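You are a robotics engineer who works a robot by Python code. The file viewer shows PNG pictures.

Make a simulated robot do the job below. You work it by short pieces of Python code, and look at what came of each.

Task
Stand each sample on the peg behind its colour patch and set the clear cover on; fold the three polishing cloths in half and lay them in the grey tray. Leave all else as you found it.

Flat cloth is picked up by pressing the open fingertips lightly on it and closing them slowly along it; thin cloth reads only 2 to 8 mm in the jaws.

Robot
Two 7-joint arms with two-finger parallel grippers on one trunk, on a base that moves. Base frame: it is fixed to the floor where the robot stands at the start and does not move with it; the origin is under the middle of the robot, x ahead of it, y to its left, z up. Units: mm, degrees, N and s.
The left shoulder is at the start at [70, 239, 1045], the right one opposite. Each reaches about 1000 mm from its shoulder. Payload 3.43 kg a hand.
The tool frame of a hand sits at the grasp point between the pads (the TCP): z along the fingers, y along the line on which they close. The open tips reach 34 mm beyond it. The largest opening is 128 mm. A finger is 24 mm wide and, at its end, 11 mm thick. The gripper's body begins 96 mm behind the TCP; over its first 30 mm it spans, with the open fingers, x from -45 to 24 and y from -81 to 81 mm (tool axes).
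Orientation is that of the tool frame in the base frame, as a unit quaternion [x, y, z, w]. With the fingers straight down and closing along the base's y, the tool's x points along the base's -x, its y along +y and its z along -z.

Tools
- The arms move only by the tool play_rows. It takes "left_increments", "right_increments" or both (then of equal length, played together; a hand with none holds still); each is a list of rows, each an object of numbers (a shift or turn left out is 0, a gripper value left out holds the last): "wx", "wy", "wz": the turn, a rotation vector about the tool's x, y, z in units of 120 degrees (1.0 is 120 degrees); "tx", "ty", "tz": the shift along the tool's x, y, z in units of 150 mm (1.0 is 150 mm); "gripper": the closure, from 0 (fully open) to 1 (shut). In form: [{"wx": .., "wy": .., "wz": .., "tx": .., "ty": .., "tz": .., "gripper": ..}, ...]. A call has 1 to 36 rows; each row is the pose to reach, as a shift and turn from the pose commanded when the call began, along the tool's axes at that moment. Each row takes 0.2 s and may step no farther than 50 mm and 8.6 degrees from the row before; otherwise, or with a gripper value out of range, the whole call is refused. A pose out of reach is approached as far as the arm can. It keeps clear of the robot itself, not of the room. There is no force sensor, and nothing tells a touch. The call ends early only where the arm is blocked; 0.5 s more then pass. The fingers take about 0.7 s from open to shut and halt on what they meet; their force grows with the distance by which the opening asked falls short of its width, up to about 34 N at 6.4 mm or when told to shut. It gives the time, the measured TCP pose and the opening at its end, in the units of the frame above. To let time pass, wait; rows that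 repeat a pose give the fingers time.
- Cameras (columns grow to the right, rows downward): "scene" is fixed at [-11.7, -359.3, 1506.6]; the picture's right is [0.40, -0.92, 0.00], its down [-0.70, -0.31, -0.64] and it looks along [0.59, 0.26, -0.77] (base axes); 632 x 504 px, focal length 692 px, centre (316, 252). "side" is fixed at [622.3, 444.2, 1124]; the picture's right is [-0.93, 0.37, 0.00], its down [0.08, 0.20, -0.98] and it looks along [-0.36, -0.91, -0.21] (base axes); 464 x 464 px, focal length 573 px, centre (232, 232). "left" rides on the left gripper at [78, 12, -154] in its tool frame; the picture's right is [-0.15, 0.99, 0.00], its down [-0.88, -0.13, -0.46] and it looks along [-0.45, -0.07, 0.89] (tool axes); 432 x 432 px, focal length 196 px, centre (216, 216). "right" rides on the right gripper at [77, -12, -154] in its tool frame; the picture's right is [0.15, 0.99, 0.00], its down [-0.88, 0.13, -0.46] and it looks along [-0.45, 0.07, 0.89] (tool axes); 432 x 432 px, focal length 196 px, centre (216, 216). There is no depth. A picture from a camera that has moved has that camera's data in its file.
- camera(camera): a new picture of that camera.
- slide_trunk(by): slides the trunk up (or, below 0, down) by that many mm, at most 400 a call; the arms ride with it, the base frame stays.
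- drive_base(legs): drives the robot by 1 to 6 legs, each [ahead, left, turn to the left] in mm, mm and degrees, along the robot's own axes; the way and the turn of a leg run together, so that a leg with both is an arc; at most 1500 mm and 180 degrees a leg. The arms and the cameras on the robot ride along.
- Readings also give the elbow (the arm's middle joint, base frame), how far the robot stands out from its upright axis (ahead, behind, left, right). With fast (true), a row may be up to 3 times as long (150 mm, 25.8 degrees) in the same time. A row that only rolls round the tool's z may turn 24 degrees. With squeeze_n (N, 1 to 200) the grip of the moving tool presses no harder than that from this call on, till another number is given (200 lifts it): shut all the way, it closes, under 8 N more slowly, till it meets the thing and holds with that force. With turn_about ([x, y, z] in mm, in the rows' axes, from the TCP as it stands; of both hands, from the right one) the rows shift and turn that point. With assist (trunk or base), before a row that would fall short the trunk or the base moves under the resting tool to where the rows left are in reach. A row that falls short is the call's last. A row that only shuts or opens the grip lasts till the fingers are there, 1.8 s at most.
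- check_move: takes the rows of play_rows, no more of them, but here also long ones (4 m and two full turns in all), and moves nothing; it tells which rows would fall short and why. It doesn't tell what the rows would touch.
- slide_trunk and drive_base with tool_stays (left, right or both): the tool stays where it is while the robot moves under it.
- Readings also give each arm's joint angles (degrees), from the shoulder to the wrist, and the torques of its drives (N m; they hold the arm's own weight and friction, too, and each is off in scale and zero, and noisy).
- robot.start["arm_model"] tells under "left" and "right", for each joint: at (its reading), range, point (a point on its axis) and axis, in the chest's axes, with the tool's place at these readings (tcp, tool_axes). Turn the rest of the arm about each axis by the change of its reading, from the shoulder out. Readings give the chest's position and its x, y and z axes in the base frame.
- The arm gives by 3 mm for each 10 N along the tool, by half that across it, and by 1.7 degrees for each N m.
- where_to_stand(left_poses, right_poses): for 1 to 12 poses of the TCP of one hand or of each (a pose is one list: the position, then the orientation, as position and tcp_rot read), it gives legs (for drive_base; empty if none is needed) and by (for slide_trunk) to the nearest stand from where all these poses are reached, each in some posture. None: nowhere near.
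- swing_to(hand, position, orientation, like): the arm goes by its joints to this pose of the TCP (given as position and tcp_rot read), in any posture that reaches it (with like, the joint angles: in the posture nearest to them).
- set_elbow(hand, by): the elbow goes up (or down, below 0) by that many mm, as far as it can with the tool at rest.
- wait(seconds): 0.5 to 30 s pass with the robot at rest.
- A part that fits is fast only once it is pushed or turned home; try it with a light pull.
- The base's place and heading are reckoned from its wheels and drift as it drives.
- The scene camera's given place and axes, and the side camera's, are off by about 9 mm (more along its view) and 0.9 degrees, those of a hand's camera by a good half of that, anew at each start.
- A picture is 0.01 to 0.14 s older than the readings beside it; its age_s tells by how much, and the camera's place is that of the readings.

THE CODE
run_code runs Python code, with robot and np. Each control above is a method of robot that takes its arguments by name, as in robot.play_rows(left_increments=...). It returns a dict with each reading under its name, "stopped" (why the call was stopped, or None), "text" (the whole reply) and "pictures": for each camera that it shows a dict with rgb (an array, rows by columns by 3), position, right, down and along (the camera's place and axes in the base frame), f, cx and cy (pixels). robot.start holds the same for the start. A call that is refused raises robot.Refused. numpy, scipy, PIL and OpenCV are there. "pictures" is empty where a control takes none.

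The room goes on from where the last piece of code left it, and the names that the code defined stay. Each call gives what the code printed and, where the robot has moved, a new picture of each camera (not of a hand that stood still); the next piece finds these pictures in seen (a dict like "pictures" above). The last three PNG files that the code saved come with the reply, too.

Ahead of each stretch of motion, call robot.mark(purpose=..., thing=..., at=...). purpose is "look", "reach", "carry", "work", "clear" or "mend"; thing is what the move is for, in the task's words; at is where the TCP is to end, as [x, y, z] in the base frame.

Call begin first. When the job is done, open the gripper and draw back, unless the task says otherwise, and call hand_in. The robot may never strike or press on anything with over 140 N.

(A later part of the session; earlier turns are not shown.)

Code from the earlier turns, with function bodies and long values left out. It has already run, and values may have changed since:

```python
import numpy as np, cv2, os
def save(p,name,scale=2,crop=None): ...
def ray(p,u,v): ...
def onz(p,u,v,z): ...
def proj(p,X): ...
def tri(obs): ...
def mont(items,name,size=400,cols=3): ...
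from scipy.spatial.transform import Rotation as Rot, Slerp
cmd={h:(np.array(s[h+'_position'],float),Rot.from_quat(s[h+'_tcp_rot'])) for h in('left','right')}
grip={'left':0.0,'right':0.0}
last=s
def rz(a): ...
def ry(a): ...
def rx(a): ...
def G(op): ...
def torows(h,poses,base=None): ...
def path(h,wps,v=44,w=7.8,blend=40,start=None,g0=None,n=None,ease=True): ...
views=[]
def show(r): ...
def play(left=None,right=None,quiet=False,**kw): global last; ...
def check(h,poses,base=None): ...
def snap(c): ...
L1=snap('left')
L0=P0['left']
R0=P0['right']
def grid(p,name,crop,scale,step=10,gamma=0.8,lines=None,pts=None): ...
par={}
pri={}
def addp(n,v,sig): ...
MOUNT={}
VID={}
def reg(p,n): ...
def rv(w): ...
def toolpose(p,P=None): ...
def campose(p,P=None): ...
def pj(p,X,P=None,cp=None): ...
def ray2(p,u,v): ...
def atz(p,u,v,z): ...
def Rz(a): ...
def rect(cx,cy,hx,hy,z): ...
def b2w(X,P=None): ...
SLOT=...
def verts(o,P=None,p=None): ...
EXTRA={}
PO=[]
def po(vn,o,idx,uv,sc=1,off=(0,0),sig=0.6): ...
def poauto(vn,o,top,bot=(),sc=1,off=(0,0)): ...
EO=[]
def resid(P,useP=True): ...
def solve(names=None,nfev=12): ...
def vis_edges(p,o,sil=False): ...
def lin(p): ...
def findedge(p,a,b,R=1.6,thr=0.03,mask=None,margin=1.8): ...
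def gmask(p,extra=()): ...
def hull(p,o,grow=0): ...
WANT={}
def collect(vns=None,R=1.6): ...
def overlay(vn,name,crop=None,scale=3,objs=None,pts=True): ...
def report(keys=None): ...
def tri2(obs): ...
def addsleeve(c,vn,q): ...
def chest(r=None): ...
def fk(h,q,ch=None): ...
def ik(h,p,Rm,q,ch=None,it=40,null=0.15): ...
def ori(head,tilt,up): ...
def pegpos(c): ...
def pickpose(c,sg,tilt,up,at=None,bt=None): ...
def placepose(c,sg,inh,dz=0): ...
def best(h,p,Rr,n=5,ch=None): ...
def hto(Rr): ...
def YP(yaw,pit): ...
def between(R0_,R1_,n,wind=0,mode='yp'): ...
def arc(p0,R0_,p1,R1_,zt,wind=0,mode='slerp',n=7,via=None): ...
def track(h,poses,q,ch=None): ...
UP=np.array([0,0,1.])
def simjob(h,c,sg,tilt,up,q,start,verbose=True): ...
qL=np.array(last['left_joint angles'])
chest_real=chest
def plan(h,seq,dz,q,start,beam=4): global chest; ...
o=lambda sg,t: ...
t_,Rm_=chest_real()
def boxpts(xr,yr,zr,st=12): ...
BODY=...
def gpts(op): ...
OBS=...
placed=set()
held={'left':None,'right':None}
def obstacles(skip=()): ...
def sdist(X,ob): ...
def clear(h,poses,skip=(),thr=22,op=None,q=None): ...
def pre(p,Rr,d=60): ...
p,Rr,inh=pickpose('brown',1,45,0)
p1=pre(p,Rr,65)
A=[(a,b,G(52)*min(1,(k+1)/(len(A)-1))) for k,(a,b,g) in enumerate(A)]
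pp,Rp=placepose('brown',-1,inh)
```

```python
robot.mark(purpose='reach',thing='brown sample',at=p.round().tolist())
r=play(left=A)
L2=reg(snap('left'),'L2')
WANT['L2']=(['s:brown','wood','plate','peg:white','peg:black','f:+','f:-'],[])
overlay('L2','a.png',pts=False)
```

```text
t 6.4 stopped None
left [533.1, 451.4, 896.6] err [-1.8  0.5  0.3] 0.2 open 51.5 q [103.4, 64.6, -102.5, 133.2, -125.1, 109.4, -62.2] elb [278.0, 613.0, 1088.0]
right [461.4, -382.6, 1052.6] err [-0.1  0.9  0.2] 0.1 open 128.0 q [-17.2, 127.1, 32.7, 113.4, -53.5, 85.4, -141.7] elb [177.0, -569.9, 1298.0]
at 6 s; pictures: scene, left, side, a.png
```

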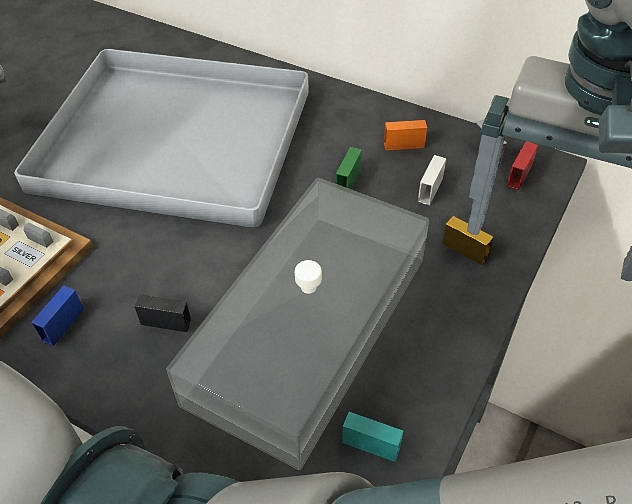

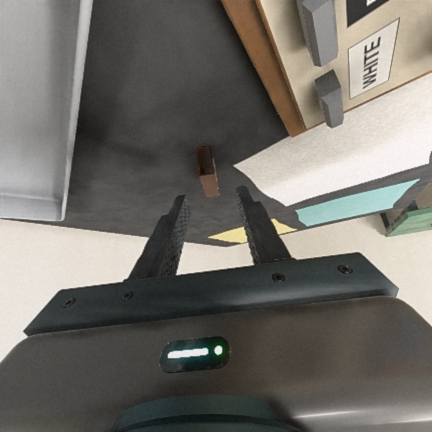

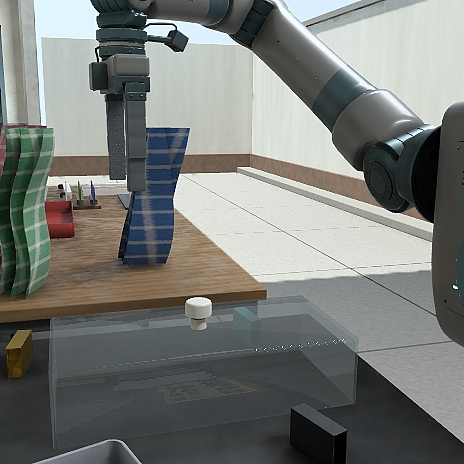

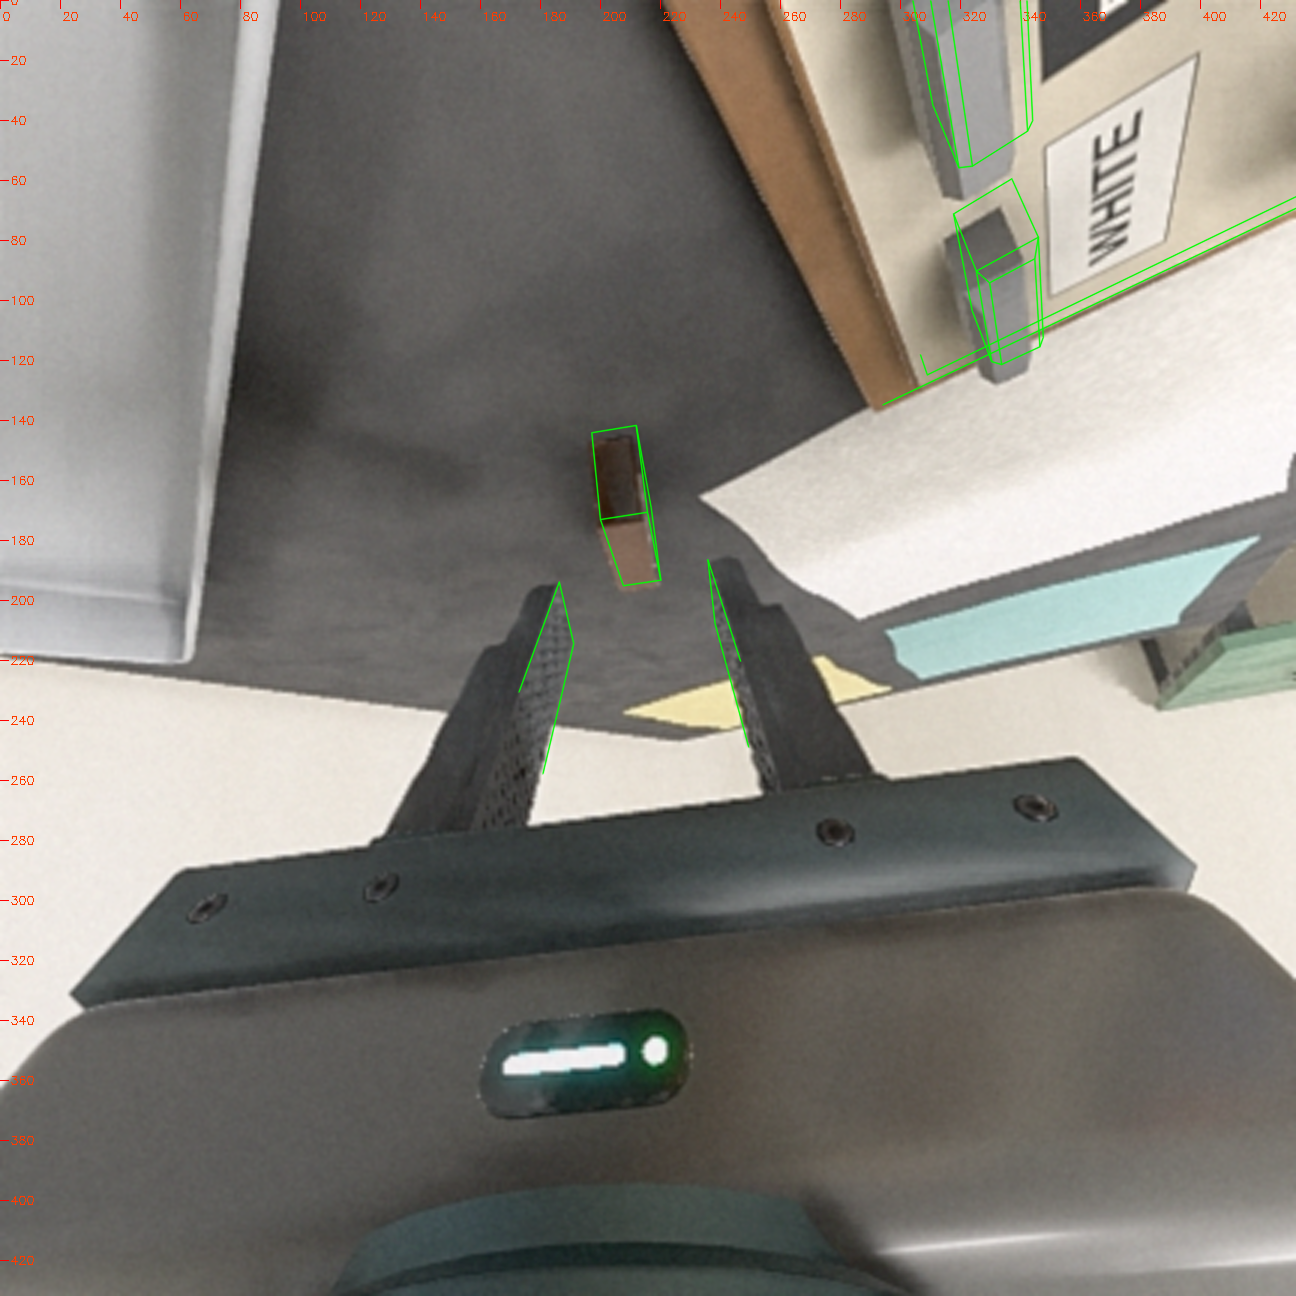

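```python
po('L2','patch:white',[0,1,2,3],[(1199,52),(1045,147),(1049,297),(1167,238)],3,sig=.5)
po('L2','plate',[6],[(917,385)],3,sig=.6);po('L2','wood',[6],[(876,411)],3,sig=.6);po('L2','peg:white',[1,0],[(944,236),(998,206)],3,sig=.6)
WANT['L2']=(['s:brown','wood','plate','peg:white','peg:black','patch:white','patch:black','f:+','f:-'],[])
WANT['L1'][0].append('s:brown')
def findedge0(*a,**k): pass
_fe=findedge
def clipseg(p,A_,B_):
    o,Rc=campose(p);za,zb=(A_-o)@Rc[:,2],(B_-o)@Rc[:,2]
    if max(za,zb)<20: return None
    ts=np.linspace(0,1,81);X=A_+ts[:,None]*(B_-A_);U=pj(p,X);H,W=p['rgb'].shape[:2]
    ok=((X-o)@Rc[:,2]>20)&(U[:,0]>-3)&(U[:,0]<W+3)&(U[:,1]>-3)&(U[:,1]<H+3)
    if ok.sum()<2: return None
    return ts[ok][0],ts[ok][-1]
def collect(vns=None,R=1.6):
    for vn in vns or list(WANT):
        objs,extra=WANT[vn];p=VID[vn];EO[:]=[e for e in EO if e[0]!=vn];m0=gmask(p,extra);c=campose(p)[0]
        solid=[o for o in objs if o.split(':')[0] not in('patch','f','wood','plate')]
        dist={o:np.linalg.norm(verts(o,None,p).mean(0)-c) for o in solid}
        for o in objs:
            m=m0.copy() if o[0]!='f' else None
            if m is not None:
                mm=np.zeros_like(m)
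                for o2 in solid:
                    if o2!=o and (o not in dist or dist[o2]<dist[o]): cv2.fillConvexPoly(mm,hull(p,o2).astype(np.int32),1)
                m|=cv2.dilate(mm,np.ones((3,3),np.uint8))
            V=verts(o,None,p)
            es=vis_edges(p,o,sil=o.startswith('peg') or o=='wood')
            if o=='plate': es=[(4,5),(5,6),(6,7),(4,7)]
            if o[0]=='f': es=[(1,2),(2,3)]
            for i,j in es:
                ab=clipseg(p,V[i],V[j])
                if ab is None: continue
                U=pj(p,V[i]+np.array(ab)[:,None]*(V[j]-V[i]));pts=findedge(p,U[0],U[1],R=R,mask=m)
                if len(pts): EO.append((vn,o,(i,ab[0]),(j,ab[1]),pts,0.3*max(1,np.sqrt(len(pts)/5))))
def resid(P,useP=True):
    out=[];cache={};cps={}
    def V(vn,o):
        k=(vn,o) if o[0] in 'fh' else o
        if k not in cache: cache[k]=verts(o,P,VID[vn])
        if vn not in cps: cps[vn]=campose(VID[vn],P)
        return cache[k]
    for vn,o,i,u,v,sg in PO:
        if ACT is None or vn in ACT: X=V(vn,o)[i];out.append((pj(VID[vn],X,P,cps[vn])-[u,v])/sg)
    for vn,o,(i,a),(j,b),pts,sg in EO:
        if ACT is not None and vn not in ACT: continue
        X=V(vn,o);q=pj(VID[vn],X[i]+np.array([[a],[b]])*(X[j]-X[i]),P,cps[vn]);d=q[1]-q[0];out.append((pts-q[0])@np.array([-d[1],d[0]])/np.hypot(*d)/sg)
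    return np.concatenate(out) if out else np.zeros(0)
ACT=None
def overlay(vn,name,crop=None,scale=3,objs=None,pts=False):
    p=VID[vn];ls=[]
    for o in objs or WANT[vn][0]:
        V=verts(o,None,p)
        for i,j in vis_edges(p,o):
            ab=clipseg(p,V[i],V[j])
            if ab: ls.append(pj(p,V[i]+np.array(ab)[:,None]*(V[j]-V[i])))
    return grid(p,name,crop or (0,0,p['rgb'].shape[1],p['rgb'].shape[0]),scale,20,lines=ls,pts=[q for e in EO if e[0]==vn for q in e[4]] if pts else None)
for n in('L0','L1','R0','L2'): pri['v_'+n]=(np.zeros(6),np.array([.7,.7,.7,.15,.15,.15]))
EO.clear();collect(['L0','L1','S1','R0','D1']);sd=solve(nfev=8)
for it in range(3):
    collect();sd=solve(nfev=6)
report()
overlay('L2','a.png',(160,0,432,260),5,pts=True)
```

```text
c_scene [ 5.09 -6.06  6.45  0.46 -0.77  0.31] [1.35 1.15 1.85 0.07 0.07 0.06]
c_side [-2.51  0.58 -3.76  0.2  -0.09 -0.54] [2.08 1.88 1.86 0.16 0.18 0.1 ]
c_left [ 2.73  1.99 -4.41  0.29  0.25  0.72] [0.3  0.32 0.35 0.1  0.08 0.06]
c_right [-2.15 -0.53 -4.37  0.25 -0.14  0.12] [0.61 0.56 0.49 0.17 0.16 0.1 ]
k_scene [0.001 0.   ] [0. 0.]
k_side [-0.001 -0.   ] [0. 0.]
k_left [0.001 0.002] [0. 0.]
k_right [-0.001  0.   ] [0. 0.]
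z0 [798.12] [0.65]
board [358.35 355.32  -5.63] [0.49 0.53 0.08]
wood [ 90.11 175.3   14.7 ] [0.17 0.3  0.31]
plate [ 73.57 159.2   23.43] [0.14 0.26 0.2 ]
patch [ 12.59  23.78  61.94 -46.46  24.82] [0.04 0.05 0.1  0.12 0.1 ]
peg [ 6.07 17.04 27.58 18.55 22.9   1.97] [0.03 0.08 0.07 0.24 0.42 0.25]
sl [59.94 39.37 17.76] [0.1  0.12 0.06]
v_L0 [-0.49  0.73  0.52 -0.03 -0.12  0.11] [0.51 0.48 0.44 0.08 0.11 0.08]
v_L1 [1.66 0.37 1.49 0.21 0.54 0.  ] [0.5  0.53 0.48 0.09 0.11 0.08]
v_R0 [ 0.33  0.28  0.2   0.07  0.02 -0.11] [0.63 0.64 0.57 0.13 0.14 0.12]
s:blue [310.53 130.89  -0.53] [0.48 0.49 0.23]
s:black [364.    15.32 -76.98] [0.51 0.47 0.17]
s:teal [ 315.78 -273.99  -87.5 ] [0.73 0.71 0.21]
s:gold [ 623.59 -289.31   75.21] [0.88 0.7  0.21]
s:white [ 713.83 -211.91   -1.  ] [0.95 0.67 0.23]
s:green [684.13 -96.69   2.97] [0.82 0.56 0.27]
s:orange [ 791.3  -144.81  -61.83] [1.01 0.68 0.51]
s:red [ 794.06 -322.11   -6.74] [1.15 0.82 0.27]
s:brown [566.59 495.42  55.15] [0.69 0.7  0.21]
s:silver [ 815. -252.   50.] [40. 40. 30.]
v_L2 [-1.63 -1.42 -2.21  0.38 -0.05 -0.19] [0.52 0.48 0.48 0.11 0.09 0.09]
at 6 s; pictures: a.png
```

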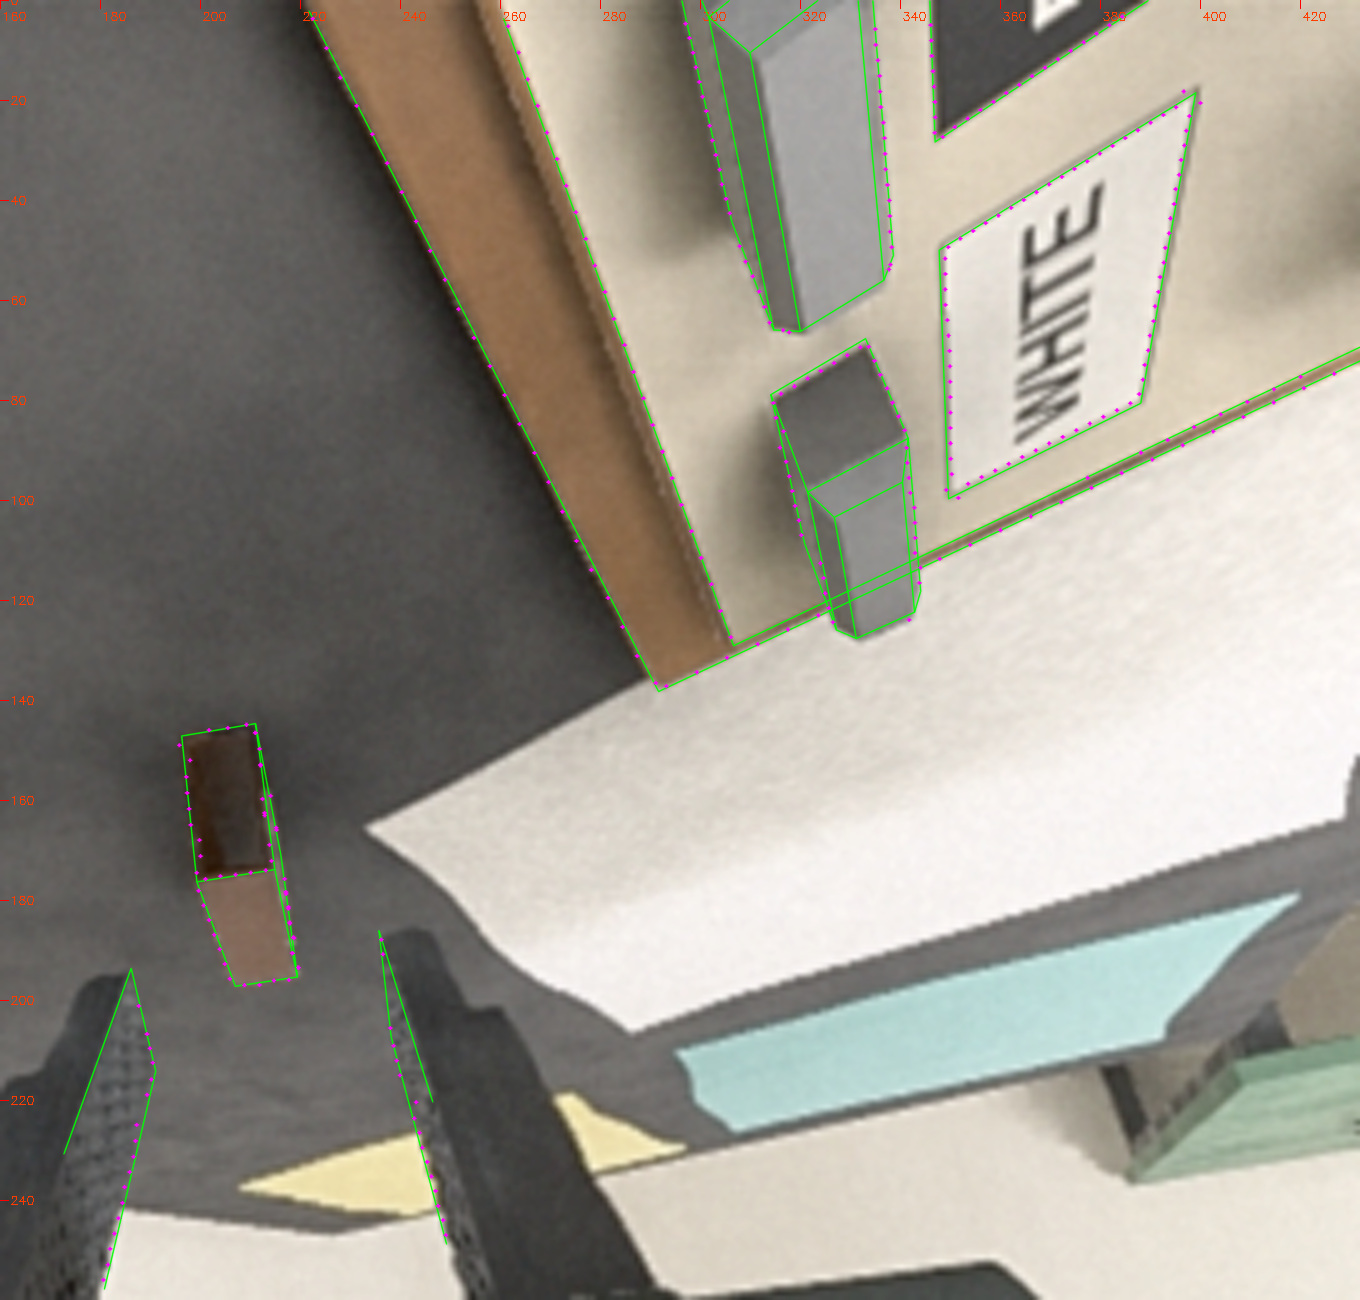

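```python
addp('fing',[12,-12,34,0],[2,2,3,1])
_verts0=verts
def verts(o,P=None,p=None):
    P=P or par
    if o[:2]=='f:':
        sg=1 if o[2]=='+' else -1;t,Rt=toolpose(p,P);f=P['fing'];y=sg*(p['op']/2+f[3])
        return np.array([[f[0],y,-40],[f[0],y,f[2]],[f[1],y,f[2]],[f[1],y,-40]])@Rt.T+t
    return _verts0(o,P,p)
for n in('left','right'): pri['k_'+n]=(np.zeros(2),np.array([.01,.01]))
sd=solve(nfev=10);collect();sd=solve(nfev=8)
report([k for k in par if k[:2] in('c_','k_','v_') or k in('fing','z0','board','sl','s:brown','plate','patch')])
for vn in WANT:
    ACT=[vn];print(vn,np.sqrt((resid(par)**2).mean()).round(2))
ACT=None
```

```text
c_scene [ 4.39 -6.22  2.51  0.49 -0.73  0.28] [1.47 1.58 2.05 0.07 0.08 0.06]
c_side [-1.28 -2.82 -3.79  0.2  -0.1  -0.56] [2.13 2.13 1.9  0.16 0.18 0.1 ]
c_left [ 2.77  2.23 -8.9   0.24  0.22  0.75] [0.31 1.05 1.   0.1  0.08 0.07]
c_right [-1.75 -0.17 -7.41  0.24 -0.24  0.15] [0.68 1.13 1.41 0.18 0.17 0.1 ]
k_scene [0.001 0.   ] [0. 0.]
k_side [-0.001 -0.   ] [0. 0.]
k_left [0.003 0.003] [0. 0.]
k_right [-0.007  0.003] [0. 0.]
z0 [801.08] [1.31]
board [356.84 354.37  -5.68] [0.71 0.59 0.08]
plate [ 73.47 159.06  23.44] [0.15 0.27 0.2 ]
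patch [ 12.57  23.74  61.88 -46.45  24.78] [0.04 0.06 0.1  0.12 0.1 ]
sl [59.95 39.4  17.77] [0.11 0.12 0.06]
v_L0 [-0.93 -0.02  0.36 -0.02 -0.12  0.19] [0.53 0.5  0.48 0.08 0.11 0.08]
v_L1 [ 1.36 -0.46  0.71  0.16  0.57 -0.01] [0.55 0.57 0.51 0.09 0.11 0.08]
v_R0 [ 0.31  0.12 -0.09 -0.03  0.06 -0.07] [0.64 0.65 0.65 0.13 0.14 0.13]
s:brown [564.99 494.08  55.  ] [0.83 0.76 0.22]
v_L2 [-0.85  0.33 -1.05  0.43  0.   -0.18] [0.62 0.62 0.59 0.1  0.09 0.09]
fing [ 12.17 -11.45  32.21   0.68] [0.95 0.81 1.18 0.13]
L1 1.11
L0 1.09
S1 1.05
R0 0.96
D1 1.13
L2 1.21
at 6 s; pictures: none, as the robot has not moved
```

```python
pri['fing']=(np.array([12,-12,33.5,0.3]),np.array([.5,.5,.7,.5]))
for n in('left','right'): pri['k_'+n]=(np.zeros(2),np.array([.002,.002]))
for n in('L0','L1','R0','L2'): pri['v_'+n]=(np.zeros(6),np.array([.3,.3,.3,.05,.05,.05]))
pri['fing']=(pri['fing'][0],pri['fing'][1]/2)
for n in('left','right'): pri['c_'+n]=(np.zeros(6),np.array([2,2,3,.2,.2,.2]))
sd=solve(nfev=10);collect();sd=solve(nfev=8)
report([k for k in par if k[:2] in('c_','k_','v_') or k in('fing','z0','board','sl','s:brown','plate','patch')])
for vn in WANT:
    ACT=[vn];print(vn,np.sqrt((resid(par)**2).mean()).round(2))
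ACT=None
print(last['text'])
for p in (L0,L1,L2): print(p['tr'].inv().apply(p['position']-p['tp']).round(2),(p['tr'].inv()*Rot.from_matrix(p['R'])).as_rotvec(degrees=True).round(2),p['age_s'])
```

```text
c_scene [ 4.75 -7.01  3.54  0.46 -0.73  0.35] [1.04 1.08 1.68 0.06 0.06 0.04]
c_side [-2.65 -2.29 -3.71  0.2  -0.03 -0.53] [2.04 1.86 1.76 0.16 0.17 0.1 ]
c_left [ 2.83  1.66 -7.8   0.12  0.21  0.72] [0.17 0.34 0.44 0.06 0.05 0.04]
c_right [-1.77 -0.47 -7.59  0.18 -0.24  0.23] [0.38 0.45 0.59 0.1  0.1  0.06]
k_scene [0.001 0.001] [0. 0.]
k_side [-0.001 -0.   ] [0. 0.]
k_left [0.002 0.001] [0. 0.]
k_right [-0.001  0.   ] [0. 0.]
z0 [800.77] [0.48]
board [358.15 354.26  -5.64] [0.31 0.28 0.05]
plate [ 73.4  158.68  23.37] [0.11 0.17 0.18]
patch [ 12.57  23.68  61.75 -46.57  24.57] [0.03 0.05 0.06 0.11 0.09]
sl [59.91 39.39 17.76] [0.08 0.11 0.06]
v_L0 [-0.07  0.06  0.05 -0.01 -0.03  0.06] [0.25 0.24 0.24 0.04 0.05 0.04]
v_L1 [ 0.14 -0.01  0.42  0.05  0.11  0.01] [0.24 0.26 0.25 0.04 0.04 0.04]
v_R0 [ 0.12  0.12  0.    0.01  0.01 -0.03] [0.29 0.28 0.28 0.05 0.05 0.05]
s:brown [566.36 494.29  55.16] [0.42 0.43 0.21]
v_L2 [-0.22 -0.18 -0.48  0.1   0.01 -0.08] [0.26 0.26 0.26 0.05 0.04 0.04]
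fing [ 11.98 -11.76  33.27   0.75] [0.24 0.22 0.32 0.1 ]
L1 1.09
L0 1.09
S1 1.04
R0 0.94
D1 1.13
L2 1.25
t: 6.4
left_position: [533.1, 451.4, 896.6]
left_tcp_rot: [-0.43, 0.818, 0.177, 0.338]
left_opening: 51.5
left_joint angles: [103.4, 64.6, -102.5, 133.2, -125.1, 109.4, -62.2]
left_joint torques: [11.78, -6.99, 8.02, -0.77, -0.79, 0.36, 0.1]
left_elbow: [278.0, 613.0, 1088.0]
right_position: [461.4, -382.6, 1052.6]
right_tcp_rot: [0.001, 1.0, 0.0, -0.001]
right_opening: 128.0
right_joint angles: [-17.2, 127.1, 32.7, 113.4, -53.5, 85.4, -141.7]
right_joint torques: [14.85, 13.47, 7.13, -4.73, 0.12, 0.05, -0.01]
right_elbow: [177.0, -569.9, 1298.0]
left joints allow a turn about the tool's z of: [120.0, -240.0]
trunk travel left (down, up): [-525.0, 415.0]
robot x, y, heading: [1.5, -0.5, -0.0]
stands out: [580.0, 300.0, 680.0, 660.0]
chest position: [3.0, -0.0, 1045.1]
chest axes: [[1.0, 0.0001, -0.0029], [-0.0001, 1.0, 0.0], [0.0029, 0.0, 1.0]]
[  77.7   11.1 -152.6] [-20.01 -23.26  96.3 ] 0.019
[  77.5   11.2 -152.6] [-20.04 -23.23  96.32] 0.028
[  78.66   11.47 -153.09] [-20.03 -23.25  96.34] 0.033
at 6 s; pictures: none, as the robot has not moved
```

```python
r=robot.camera(camera='left');print({k:v for k,v in r.items() if k not in('pictures','text')})
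p=r['pictures']['left'];tr=Rot.from_quat(r['left_tcp_rot']);print(tr.inv().apply(p['position']-np.array(r['left_position'])),p['position'],L2['position'])
def settool(p):
    m,Rm=MOUNT[p['name']];Rc=Rot.from_matrix(np.c_[p['right'],p['down'],p['along']])
    p['tr']=Rc*Rm.inv();p['tp']=np.array(p['position'])-p['tr'].apply(m)
def snap(c):
    r=robot.camera(camera=c); p=r['pictures'][c];p['name']=c
    if c in MOUNT:
        settool(p);p['op']=r.get(c+'_opening',last[c+'_opening'])
    views.append(p);return p
for p in(L0,L1,L2,R0):
    o_=p['tp'].copy();settool(p);print((p['tp']-o_).round(2))
print('cmd',cmd['left'][0].round(1),snap('left')['tp'].round(1),(cmd['left'][1].inv()*views[-1]['tr']).as_rotvec(degrees=True).round(2))
sd=solve(nfev=8);report(['c_left','z0','board','s:brown','v_L2','v_L1','fing'])
```

```text
{'stopped': None, 'taken': ''}
Traceback (most recent call last):
  File "code19", line 3, in <module>
    p=r['pictures']['left'];tr=Rot.from_quat(r['left_tcp_rot']);print(tr.inv().apply(p['position']-np.array(r['left_position'])),p['position'],L2['position'])
                                             ~^^^^^^^^^^^^^^^^
KeyError: 'left_tcp_rot'
at 6 s; pictures: none, as the robot has not moved
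```

```python
print(r['pictures']['left']['position'],L2['position'])
def settool(p):
    m,Rm=MOUNT[p['name']];Rc=Rot.from_matrix(np.c_[p['right'],p['down'],p['along']])
    p['tr']=Rc*Rm.inv();p['tp']=np.array(p['position'])-p['tr'].apply(m)
def snap(c):
    r=robot.camera(camera=c); p=r['pictures'][c];p['name']=c
    if c in MOUNT:
        settool(p);p['op']=last[c+'_opening']
    views.append(p);return p
for p in(L0,L1,L2,R0):
    o_=p['tp'].copy();settool(p);print((p['tp']-o_).round(2))
for k in range(3): print('cmd',cmd['left'][0].round(1),snap('left')['tp'].round(1),(cmd['left'][1].inv()*views[-1]['tr']).as_rotvec(degrees=True).round(2))
sd=solve(nfev=8);report(['c_left','z0','board','s:brown','v_L2','v_L1','fing'])
```

```text
[430.7 323.1 949.6] [430.7 323.1 949.6]
[-0.1 -0.1  0. ]
[ 0.1  0.1 -0. ]
[-0.87 -0.73 -0.38]
[-0.  0.  0.]
cmd [534.9 450.9 896.3] [532.2 450.7 896.2] [0.11 0.13 0.06]
cmd [534.9 450.9 896.3] [532.2 450.7 896.2] [0.11 0.13 0.06]
cmd [534.9 450.9 896.3] [532.2 450.7 896.2] [0.11 0.13 0.06]
c_left [ 2.79  1.61 -7.02  0.16  0.22  0.7 ] [0.17 0.34 0.44 0.06 0.05 0.04]
z0 [800.07] [0.48]
board [357.91 354.17  -5.62] [0.31 0.28 0.05]
s:brown [566.05 494.17  55.17] [0.42 0.43 0.21]
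v_L2 [ 0.01 -0.04 -0.41  0.11 -0.   -0.08] [0.26 0.26 0.26 0.05 0.04 0.04]
v_L1 [-0.07 -0.17  0.37  0.03  0.13  0.  ] [0.24 0.26 0.25 0.04 0.04 0.04]
fing [ 11.98 -11.76  33.51   0.64] [0.24 0.22 0.32 0.1 ]
at 6 s; pictures: none, as the robot has not moved
```

```python
def rebase(h,p=None):
    p=p or snap(h);cmd[h]=(p['tp'].copy(),p['tr']);return p
def grasp(h,c,sg,tilt,up,view,**kw):
    p,Rr,inh=pickpose(c,sg,tilt,up,**kw)
    e=par.get('v_'+view['id'],np.zeros(6));p=p-e[:3]
    rebase(h)
    A=path(h,[(p,Rr,None)],v=24)+[(p,Rr,1.0)]
    robot.mark(purpose='reach',thing=c+' sample',at=p.round().tolist())
    r=play(**{h:A},squeeze_n=16)
    v=snap(h);q=par['s:'+c];cen=np.array([q[0],q[1],par['z0'][0]+20])-e[:3]
    c_=v['tr'].inv().apply(cen-v['tp']);print('in hand',c_.round(1),'planned',inh[0].round(1));c_[1]=0
    held[h]=(c,(c_,inh[1]));return v
v=grasp('left','brown',1,45,0,L2)
L3=reg(v,'L3');grid(L3,'a.png',(140,120,290,290),7)
```

```text
t 10.2 stopped None
left [550.4, 471.5, 839.6] err [0.9 1.1 0.1] 0.3 open 17.0 q [98.4, 65.5, -107.2, 129.3, -133.1, 102.8, -62.1] elb [275.0, 616.0, 1065.0]
right [461.6, -382.5, 1052.5] err [0.1 1.  0.1] 0.1 open 128.0 q [-17.2, 127.1, 32.8, 113.3, -53.4, 85.4, -141.7] elb [177.0, -570.0, 1297.0]
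in hand [-6.9 -0.3 33.5] planned [-7.1  0.  34. ]
at 10 s; pictures: scene, left, side, a.png
```

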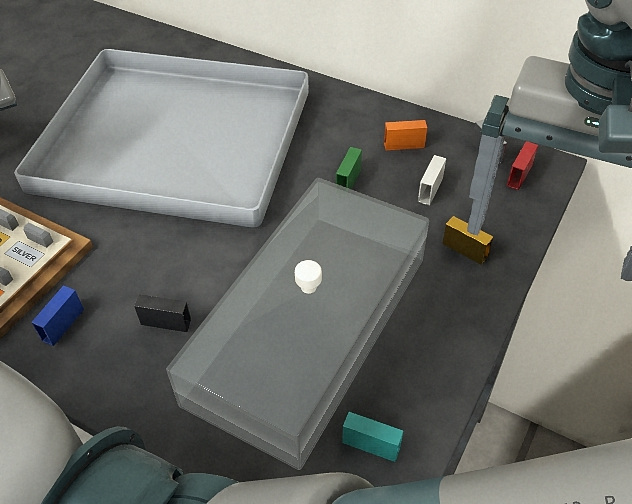

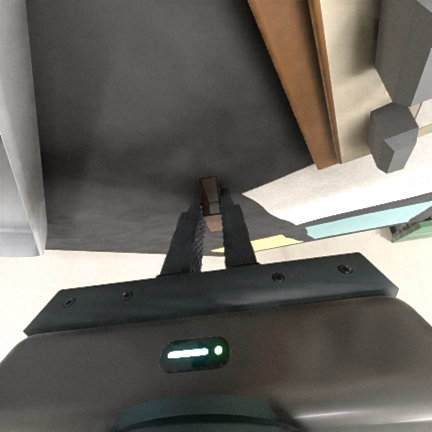

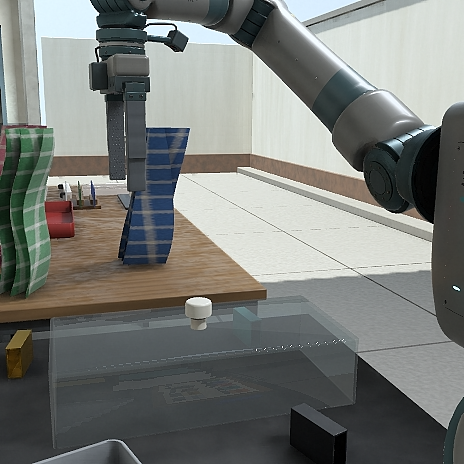

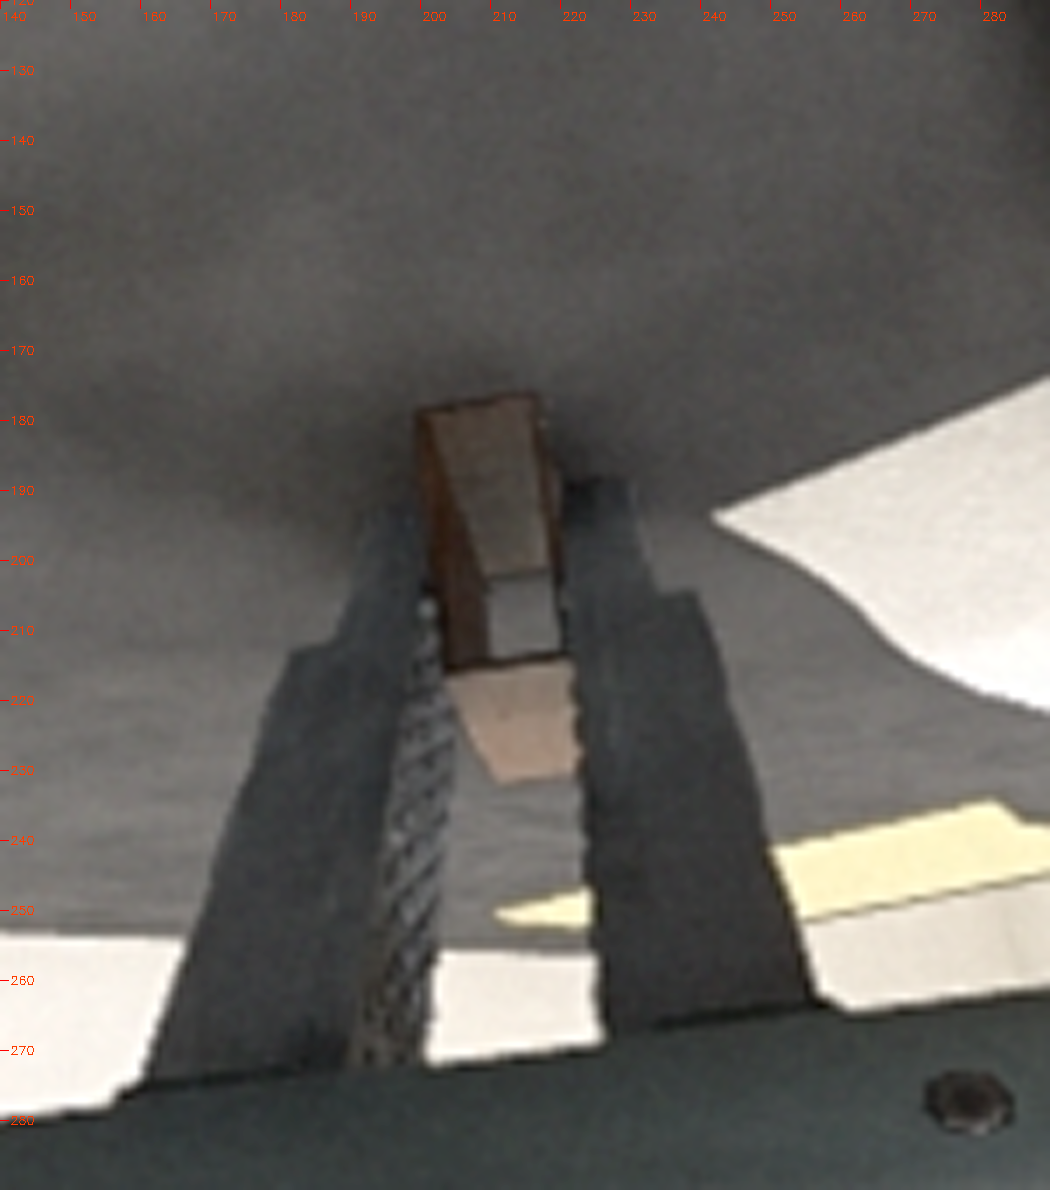

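```python
pri['v_L3']=(np.zeros(6),np.array([.3,.3,.3,.05,.05,.05]))
def reg2(p):
    n=p['name'][0].upper()+str(len(VID));reg(p,n)
    if p['name'] in MOUNT: pri['v_'+n]=(np.zeros(6),np.array([.35,.35,.35,.06,.06,.06]))
    return p
def heldverts(o,P,p):
    q=P[o];l,h_,t=P['sl'];X=np.r_[rect(0,0,l/2,t/2,-h_/2),rect(0,0,l/2,t/2,h_/2)]
    t_,Rt=toolpose(p,P);return (X@(rv([0,q[3],0])@HR[o]).T+q[:3])@Rt.T+t_
EXTRA['h']=heldverts;HR={}
def sethold(h):
    c,inh=held[h];addp('h:'+c,list(inh[0])+[0],[1.0,.3,1.0,.6]);HR['h:'+c]=inh[1]
def inhand(h):
    c=held[h][0];q=par['h:'+c];return q[:3].copy(),rv([0,q[3],0])@HR['h:'+c]
HOV=33
def carrypath(h,lift=60,zt=930,wind=0,mode='slerp',top=25,via=None):
    c,inh=held[h];pp,Rp=placepose(c,-1 if h=='left' else 1,inh,HOV);p,Rr=cmd[h]
    a=arc(p+lift*UP,Rr,pp+top*UP,Rp,zt,wind,mode,via=via)
    return path(h,[(p+lift*UP,Rr,None)]+a+[(pp,Rp,None)],blend=30)
def hover(h,A):
    c=held[h][0];robot.mark(purpose='carry',thing=c+' sample',at=placepose(c,-1 if h=='left' else 1,held[h][1])[0].round().tolist())
    r=play(**{h:A});v=reg2(snap(h));vn=v['id']
    WANT[vn]=(['wood','plate']+['patch:'+k for k in SLOT]+['peg:'+k for k in SLOT if k not in placed]+['p:'+k for k in placed]+['h:'+c],[])
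    return v
def placedverts(o,P,p):
    c=o[2:];a=P['patch'];g=P['peg'];i,j=SLOT[c];q=P[o];l,h_,t=P['sl'];x,y,z=a[3+i]+g[2]+q[0],(j-2)*a[2]+q[1],P['plate'][2]+q[2]
    return b2w(np.r_[rect(x,y,t/2,h_/2,z),rect(x,y,t/2,h_/2,z+l)],P)
EXTRA['p']=placedverts
sethold('left');rebase('left')
A=carrypath('left',lift=45,zt=900,top=15);res=clear('left',A);rr=check('left',A)
if 'every row' in rr['text']:
    v=hover('left',A);overlay(v['id'],'a.png')
```

```text
clearances 15 rows {'held/peg:brown': (11, 14), 'held/peg:black': (20, 11), 'held/table': (21, 0)}
every row is in reach
t 13.8 stopped None
left [412.9, 369.3, 916.1] err [1.3 1.5 1.1] 0.2 open 17.0 q [96.7, 88.1, -90.4, 116.5, -45.3, 77.9, -69.5] elb [117.0, 667.0, 1051.0]
right [461.6, -382.1, 1052.7] err [0.1 1.4 0.3] 0.1 open 128.0 q [-17.3, 127.2, 32.7, 113.3, -53.5, 85.3, -141.8] elb [177.0, -570.0, 1298.0]
at 14 s; pictures: scene, left, side, a.png
```

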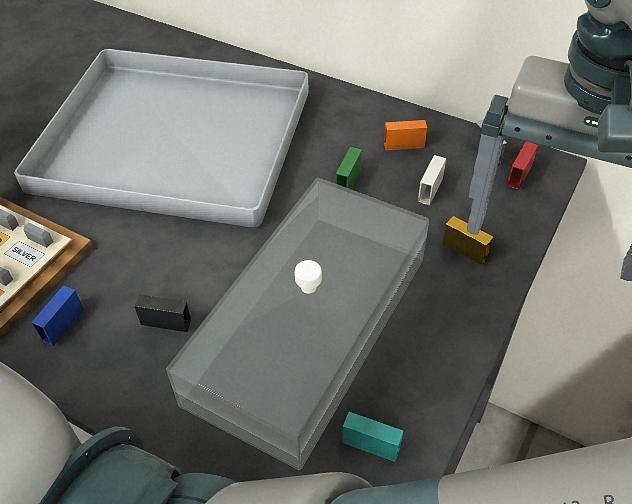

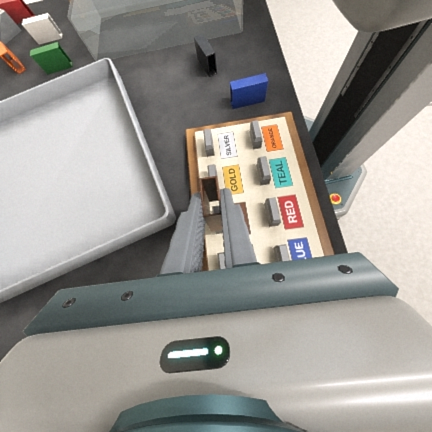

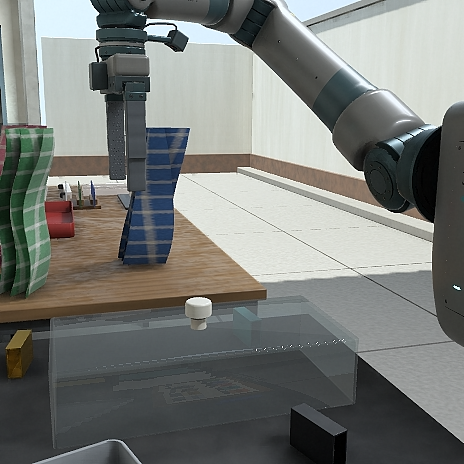

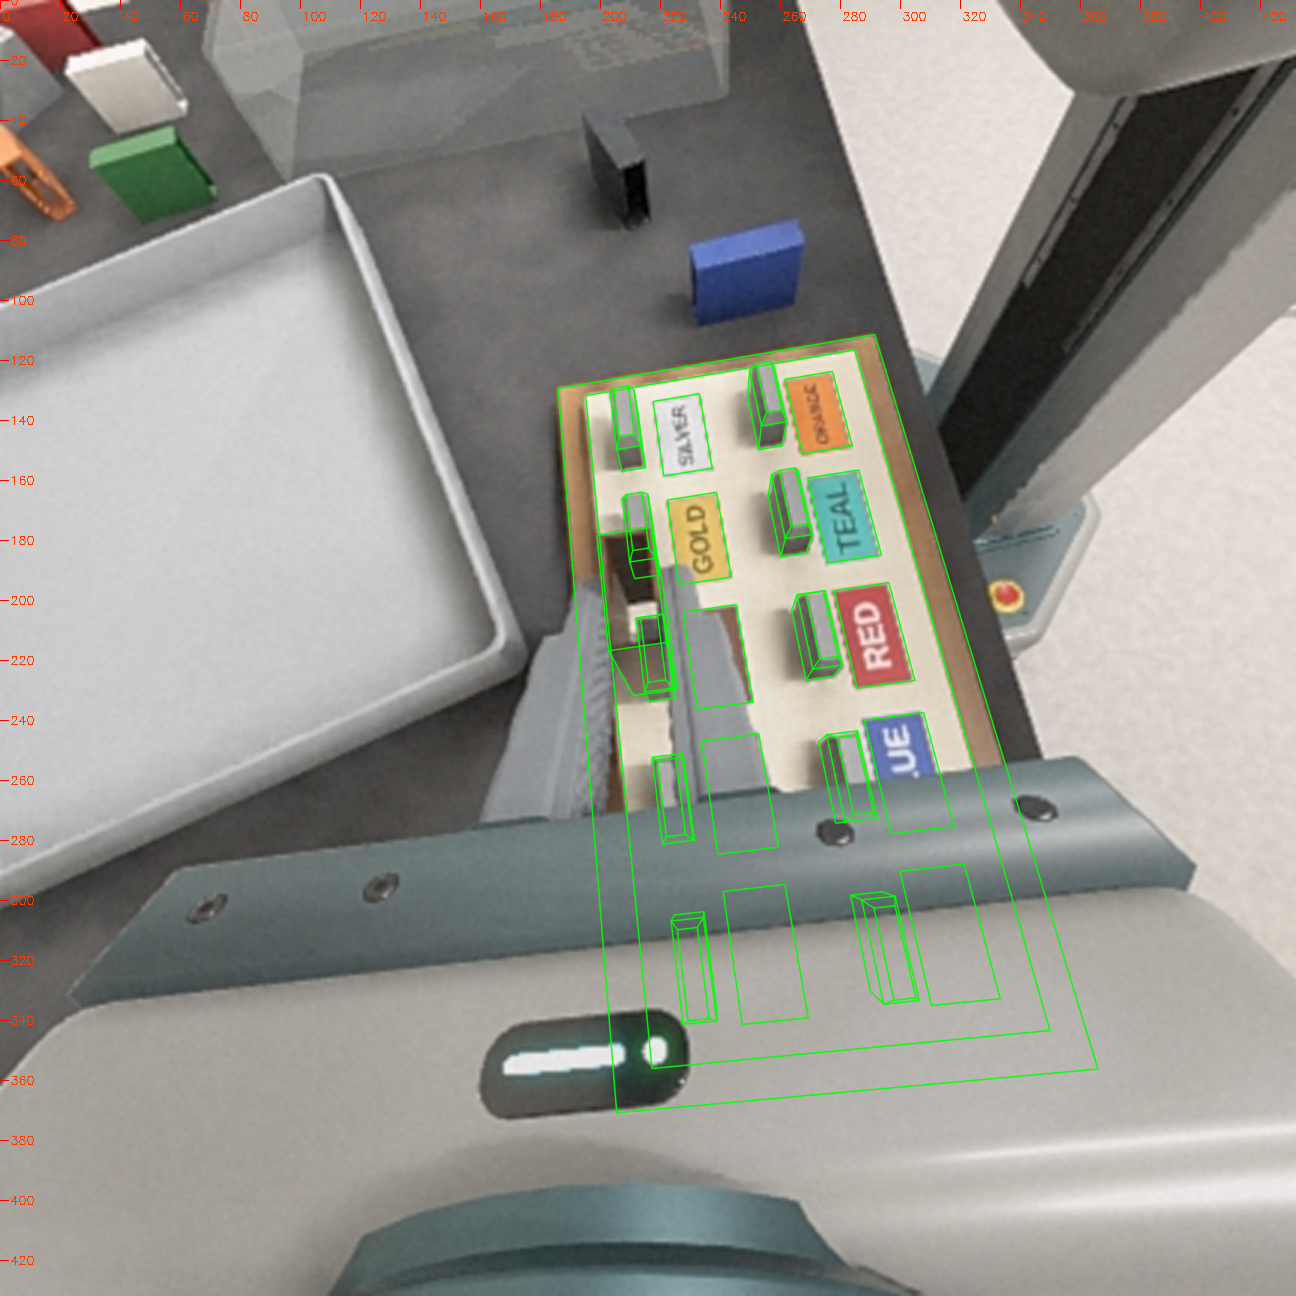

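```python
_collect=collect
def collect(vns=None,R=1.6):
    _collect(vns,R);EO[:]=[e for e in EO if e[1][:2] not in('h:','p:')]
vn=v['id'];WANT[vn][0].extend(['s:black','s:blue','s:white','s:green'])
collect([vn],R=2);sd=solve(nfev=6);collect();sd=solve(nfev=6)
report(['c_left','z0','board','plate','peg','s:black','s:blue','s:white','s:green','v_'+vn,'v_L2','v_L1'])
def offs(h,v):
    c=held[h][0];t,Rt=toolpose(v);cen,Rs=inhand(h);B=Rz(par['board'][2])
    bot=t+Rt@(cen+Rs[:,0]*30);W=B.T@Rt@Rs
    print('bottom rel peg (board axes)',(B.T@(bot-pegpos(c))).round(1),'lean',np.degrees(W[:2,0]).round(2),'yaw',np.degrees(np.arcsin(W[0,2])).round(2))
offs('left',v)
overlay(vn,'a.png',(180,140,260,260),10,objs=['h:brown','peg:gold','patch:gold','peg:brown'])
```

```text
c_left [ 2.68  1.15 -6.77  0.06  0.25  0.68] [0.13 0.28 0.37 0.05 0.04 0.04]
z0 [799.6] [0.36]
board [358.17 354.23  -5.61] [0.24 0.22 0.04]
plate [ 73.38 158.78  23.5 ] [0.09 0.16 0.15]
peg [ 6.08 16.89 27.45 18.4  24.41  2.34] [0.03 0.06 0.05 0.21 0.19 0.13]
s:black [363.54  14.78 -77.01] [0.3  0.24 0.15]
s:blue [310.15 130.35  -0.72] [0.27 0.25 0.2 ]
s:white [ 713.77 -212.76   -0.89] [0.53 0.38 0.21]
s:green [684.32 -97.41   2.94] [0.46 0.31 0.24]
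v_L7 [-0.06 -0.09  0.17  0.04  0.06  0.05] [0.22 0.27 0.25 0.05 0.04 0.04]
v_L2 [ 0.01 -0.05 -0.45  0.1  -0.01 -0.1 ] [0.23 0.26 0.25 0.04 0.04 0.04]
v_L1 [-0.11 -0.13  0.27  0.04  0.14 -0.02] [0.23 0.23 0.23 0.04 0.04 0.03]
bottom rel peg (board axes) [ 0.4  1.9 34.3] lean [-0.12 -0.12] yaw -0.13
at 14 s; pictures: a.png
```

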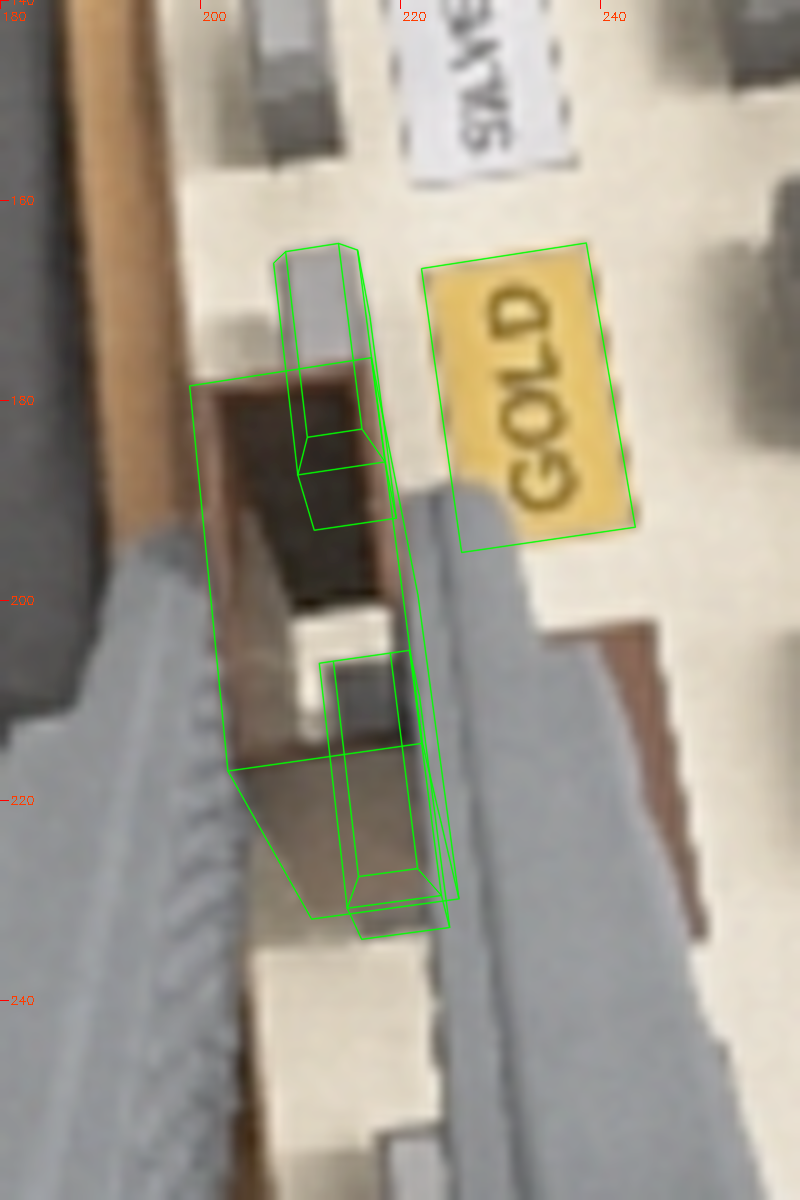

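```python
def insert(h,v,press=1.2):
    c=held[h][0];inh=inhand(h);e=par['v_'+v['id']]
    pp,Rp=placepose(c,-1 if h=='left' else 1,inh);pp=pp-e[:3];Rp=Rot.from_rotvec(-e[3:],degrees=True)*Rp
    rebase(h)
    A=[(pp+z*UP,Rp,None) for z in(30,26,21,14,6,0,-press)]
    robot.mark(purpose='carry',thing=c+' sample',at=pp.round().tolist())
    tq=np.array(last[h+'_joint torques'])
    r=play(**{h:A});print('dtorque',(np.array(r[h+'_joint torques'])-tq).round(2))
    v2=reg2(snap(h));par['v_'+v2['id']]=e.copy();offs(h,v2);return v2
v2=insert('left',v)
overlay(v2['id'],'a.png',(180,140,260,260),10,objs=['h:brown','peg:gold','patch:gold','peg:brown'])
```

```text
t 15.5 stopped None
left [411.9, 367.7, 883.2] err [ 0.  -0.3  2.9] 0.2 open 17.0 q [93.1, 88.3, -92.2, 117.0, -47.0, 74.3, -72.6] elb [115.0, 667.0, 1047.0]
right [461.1, -382.2, 1053.0] err [-0.4  1.3  0.6] 0.1 open 128.0 q [-17.3, 127.1, 32.7, 113.3, -53.5, 85.3, -141.8] elb [178.0, -570.0, 1298.0]
dtorque [-1.34 -0.49 -2.37  0.03 -0.84  0.16 -0.21]
bottom rel peg (board axes) [-0.5  0.1  1.4] lean [-0.13 -0.07] yaw -0.14
at 16 s; pictures: scene, left, side, a.png
```

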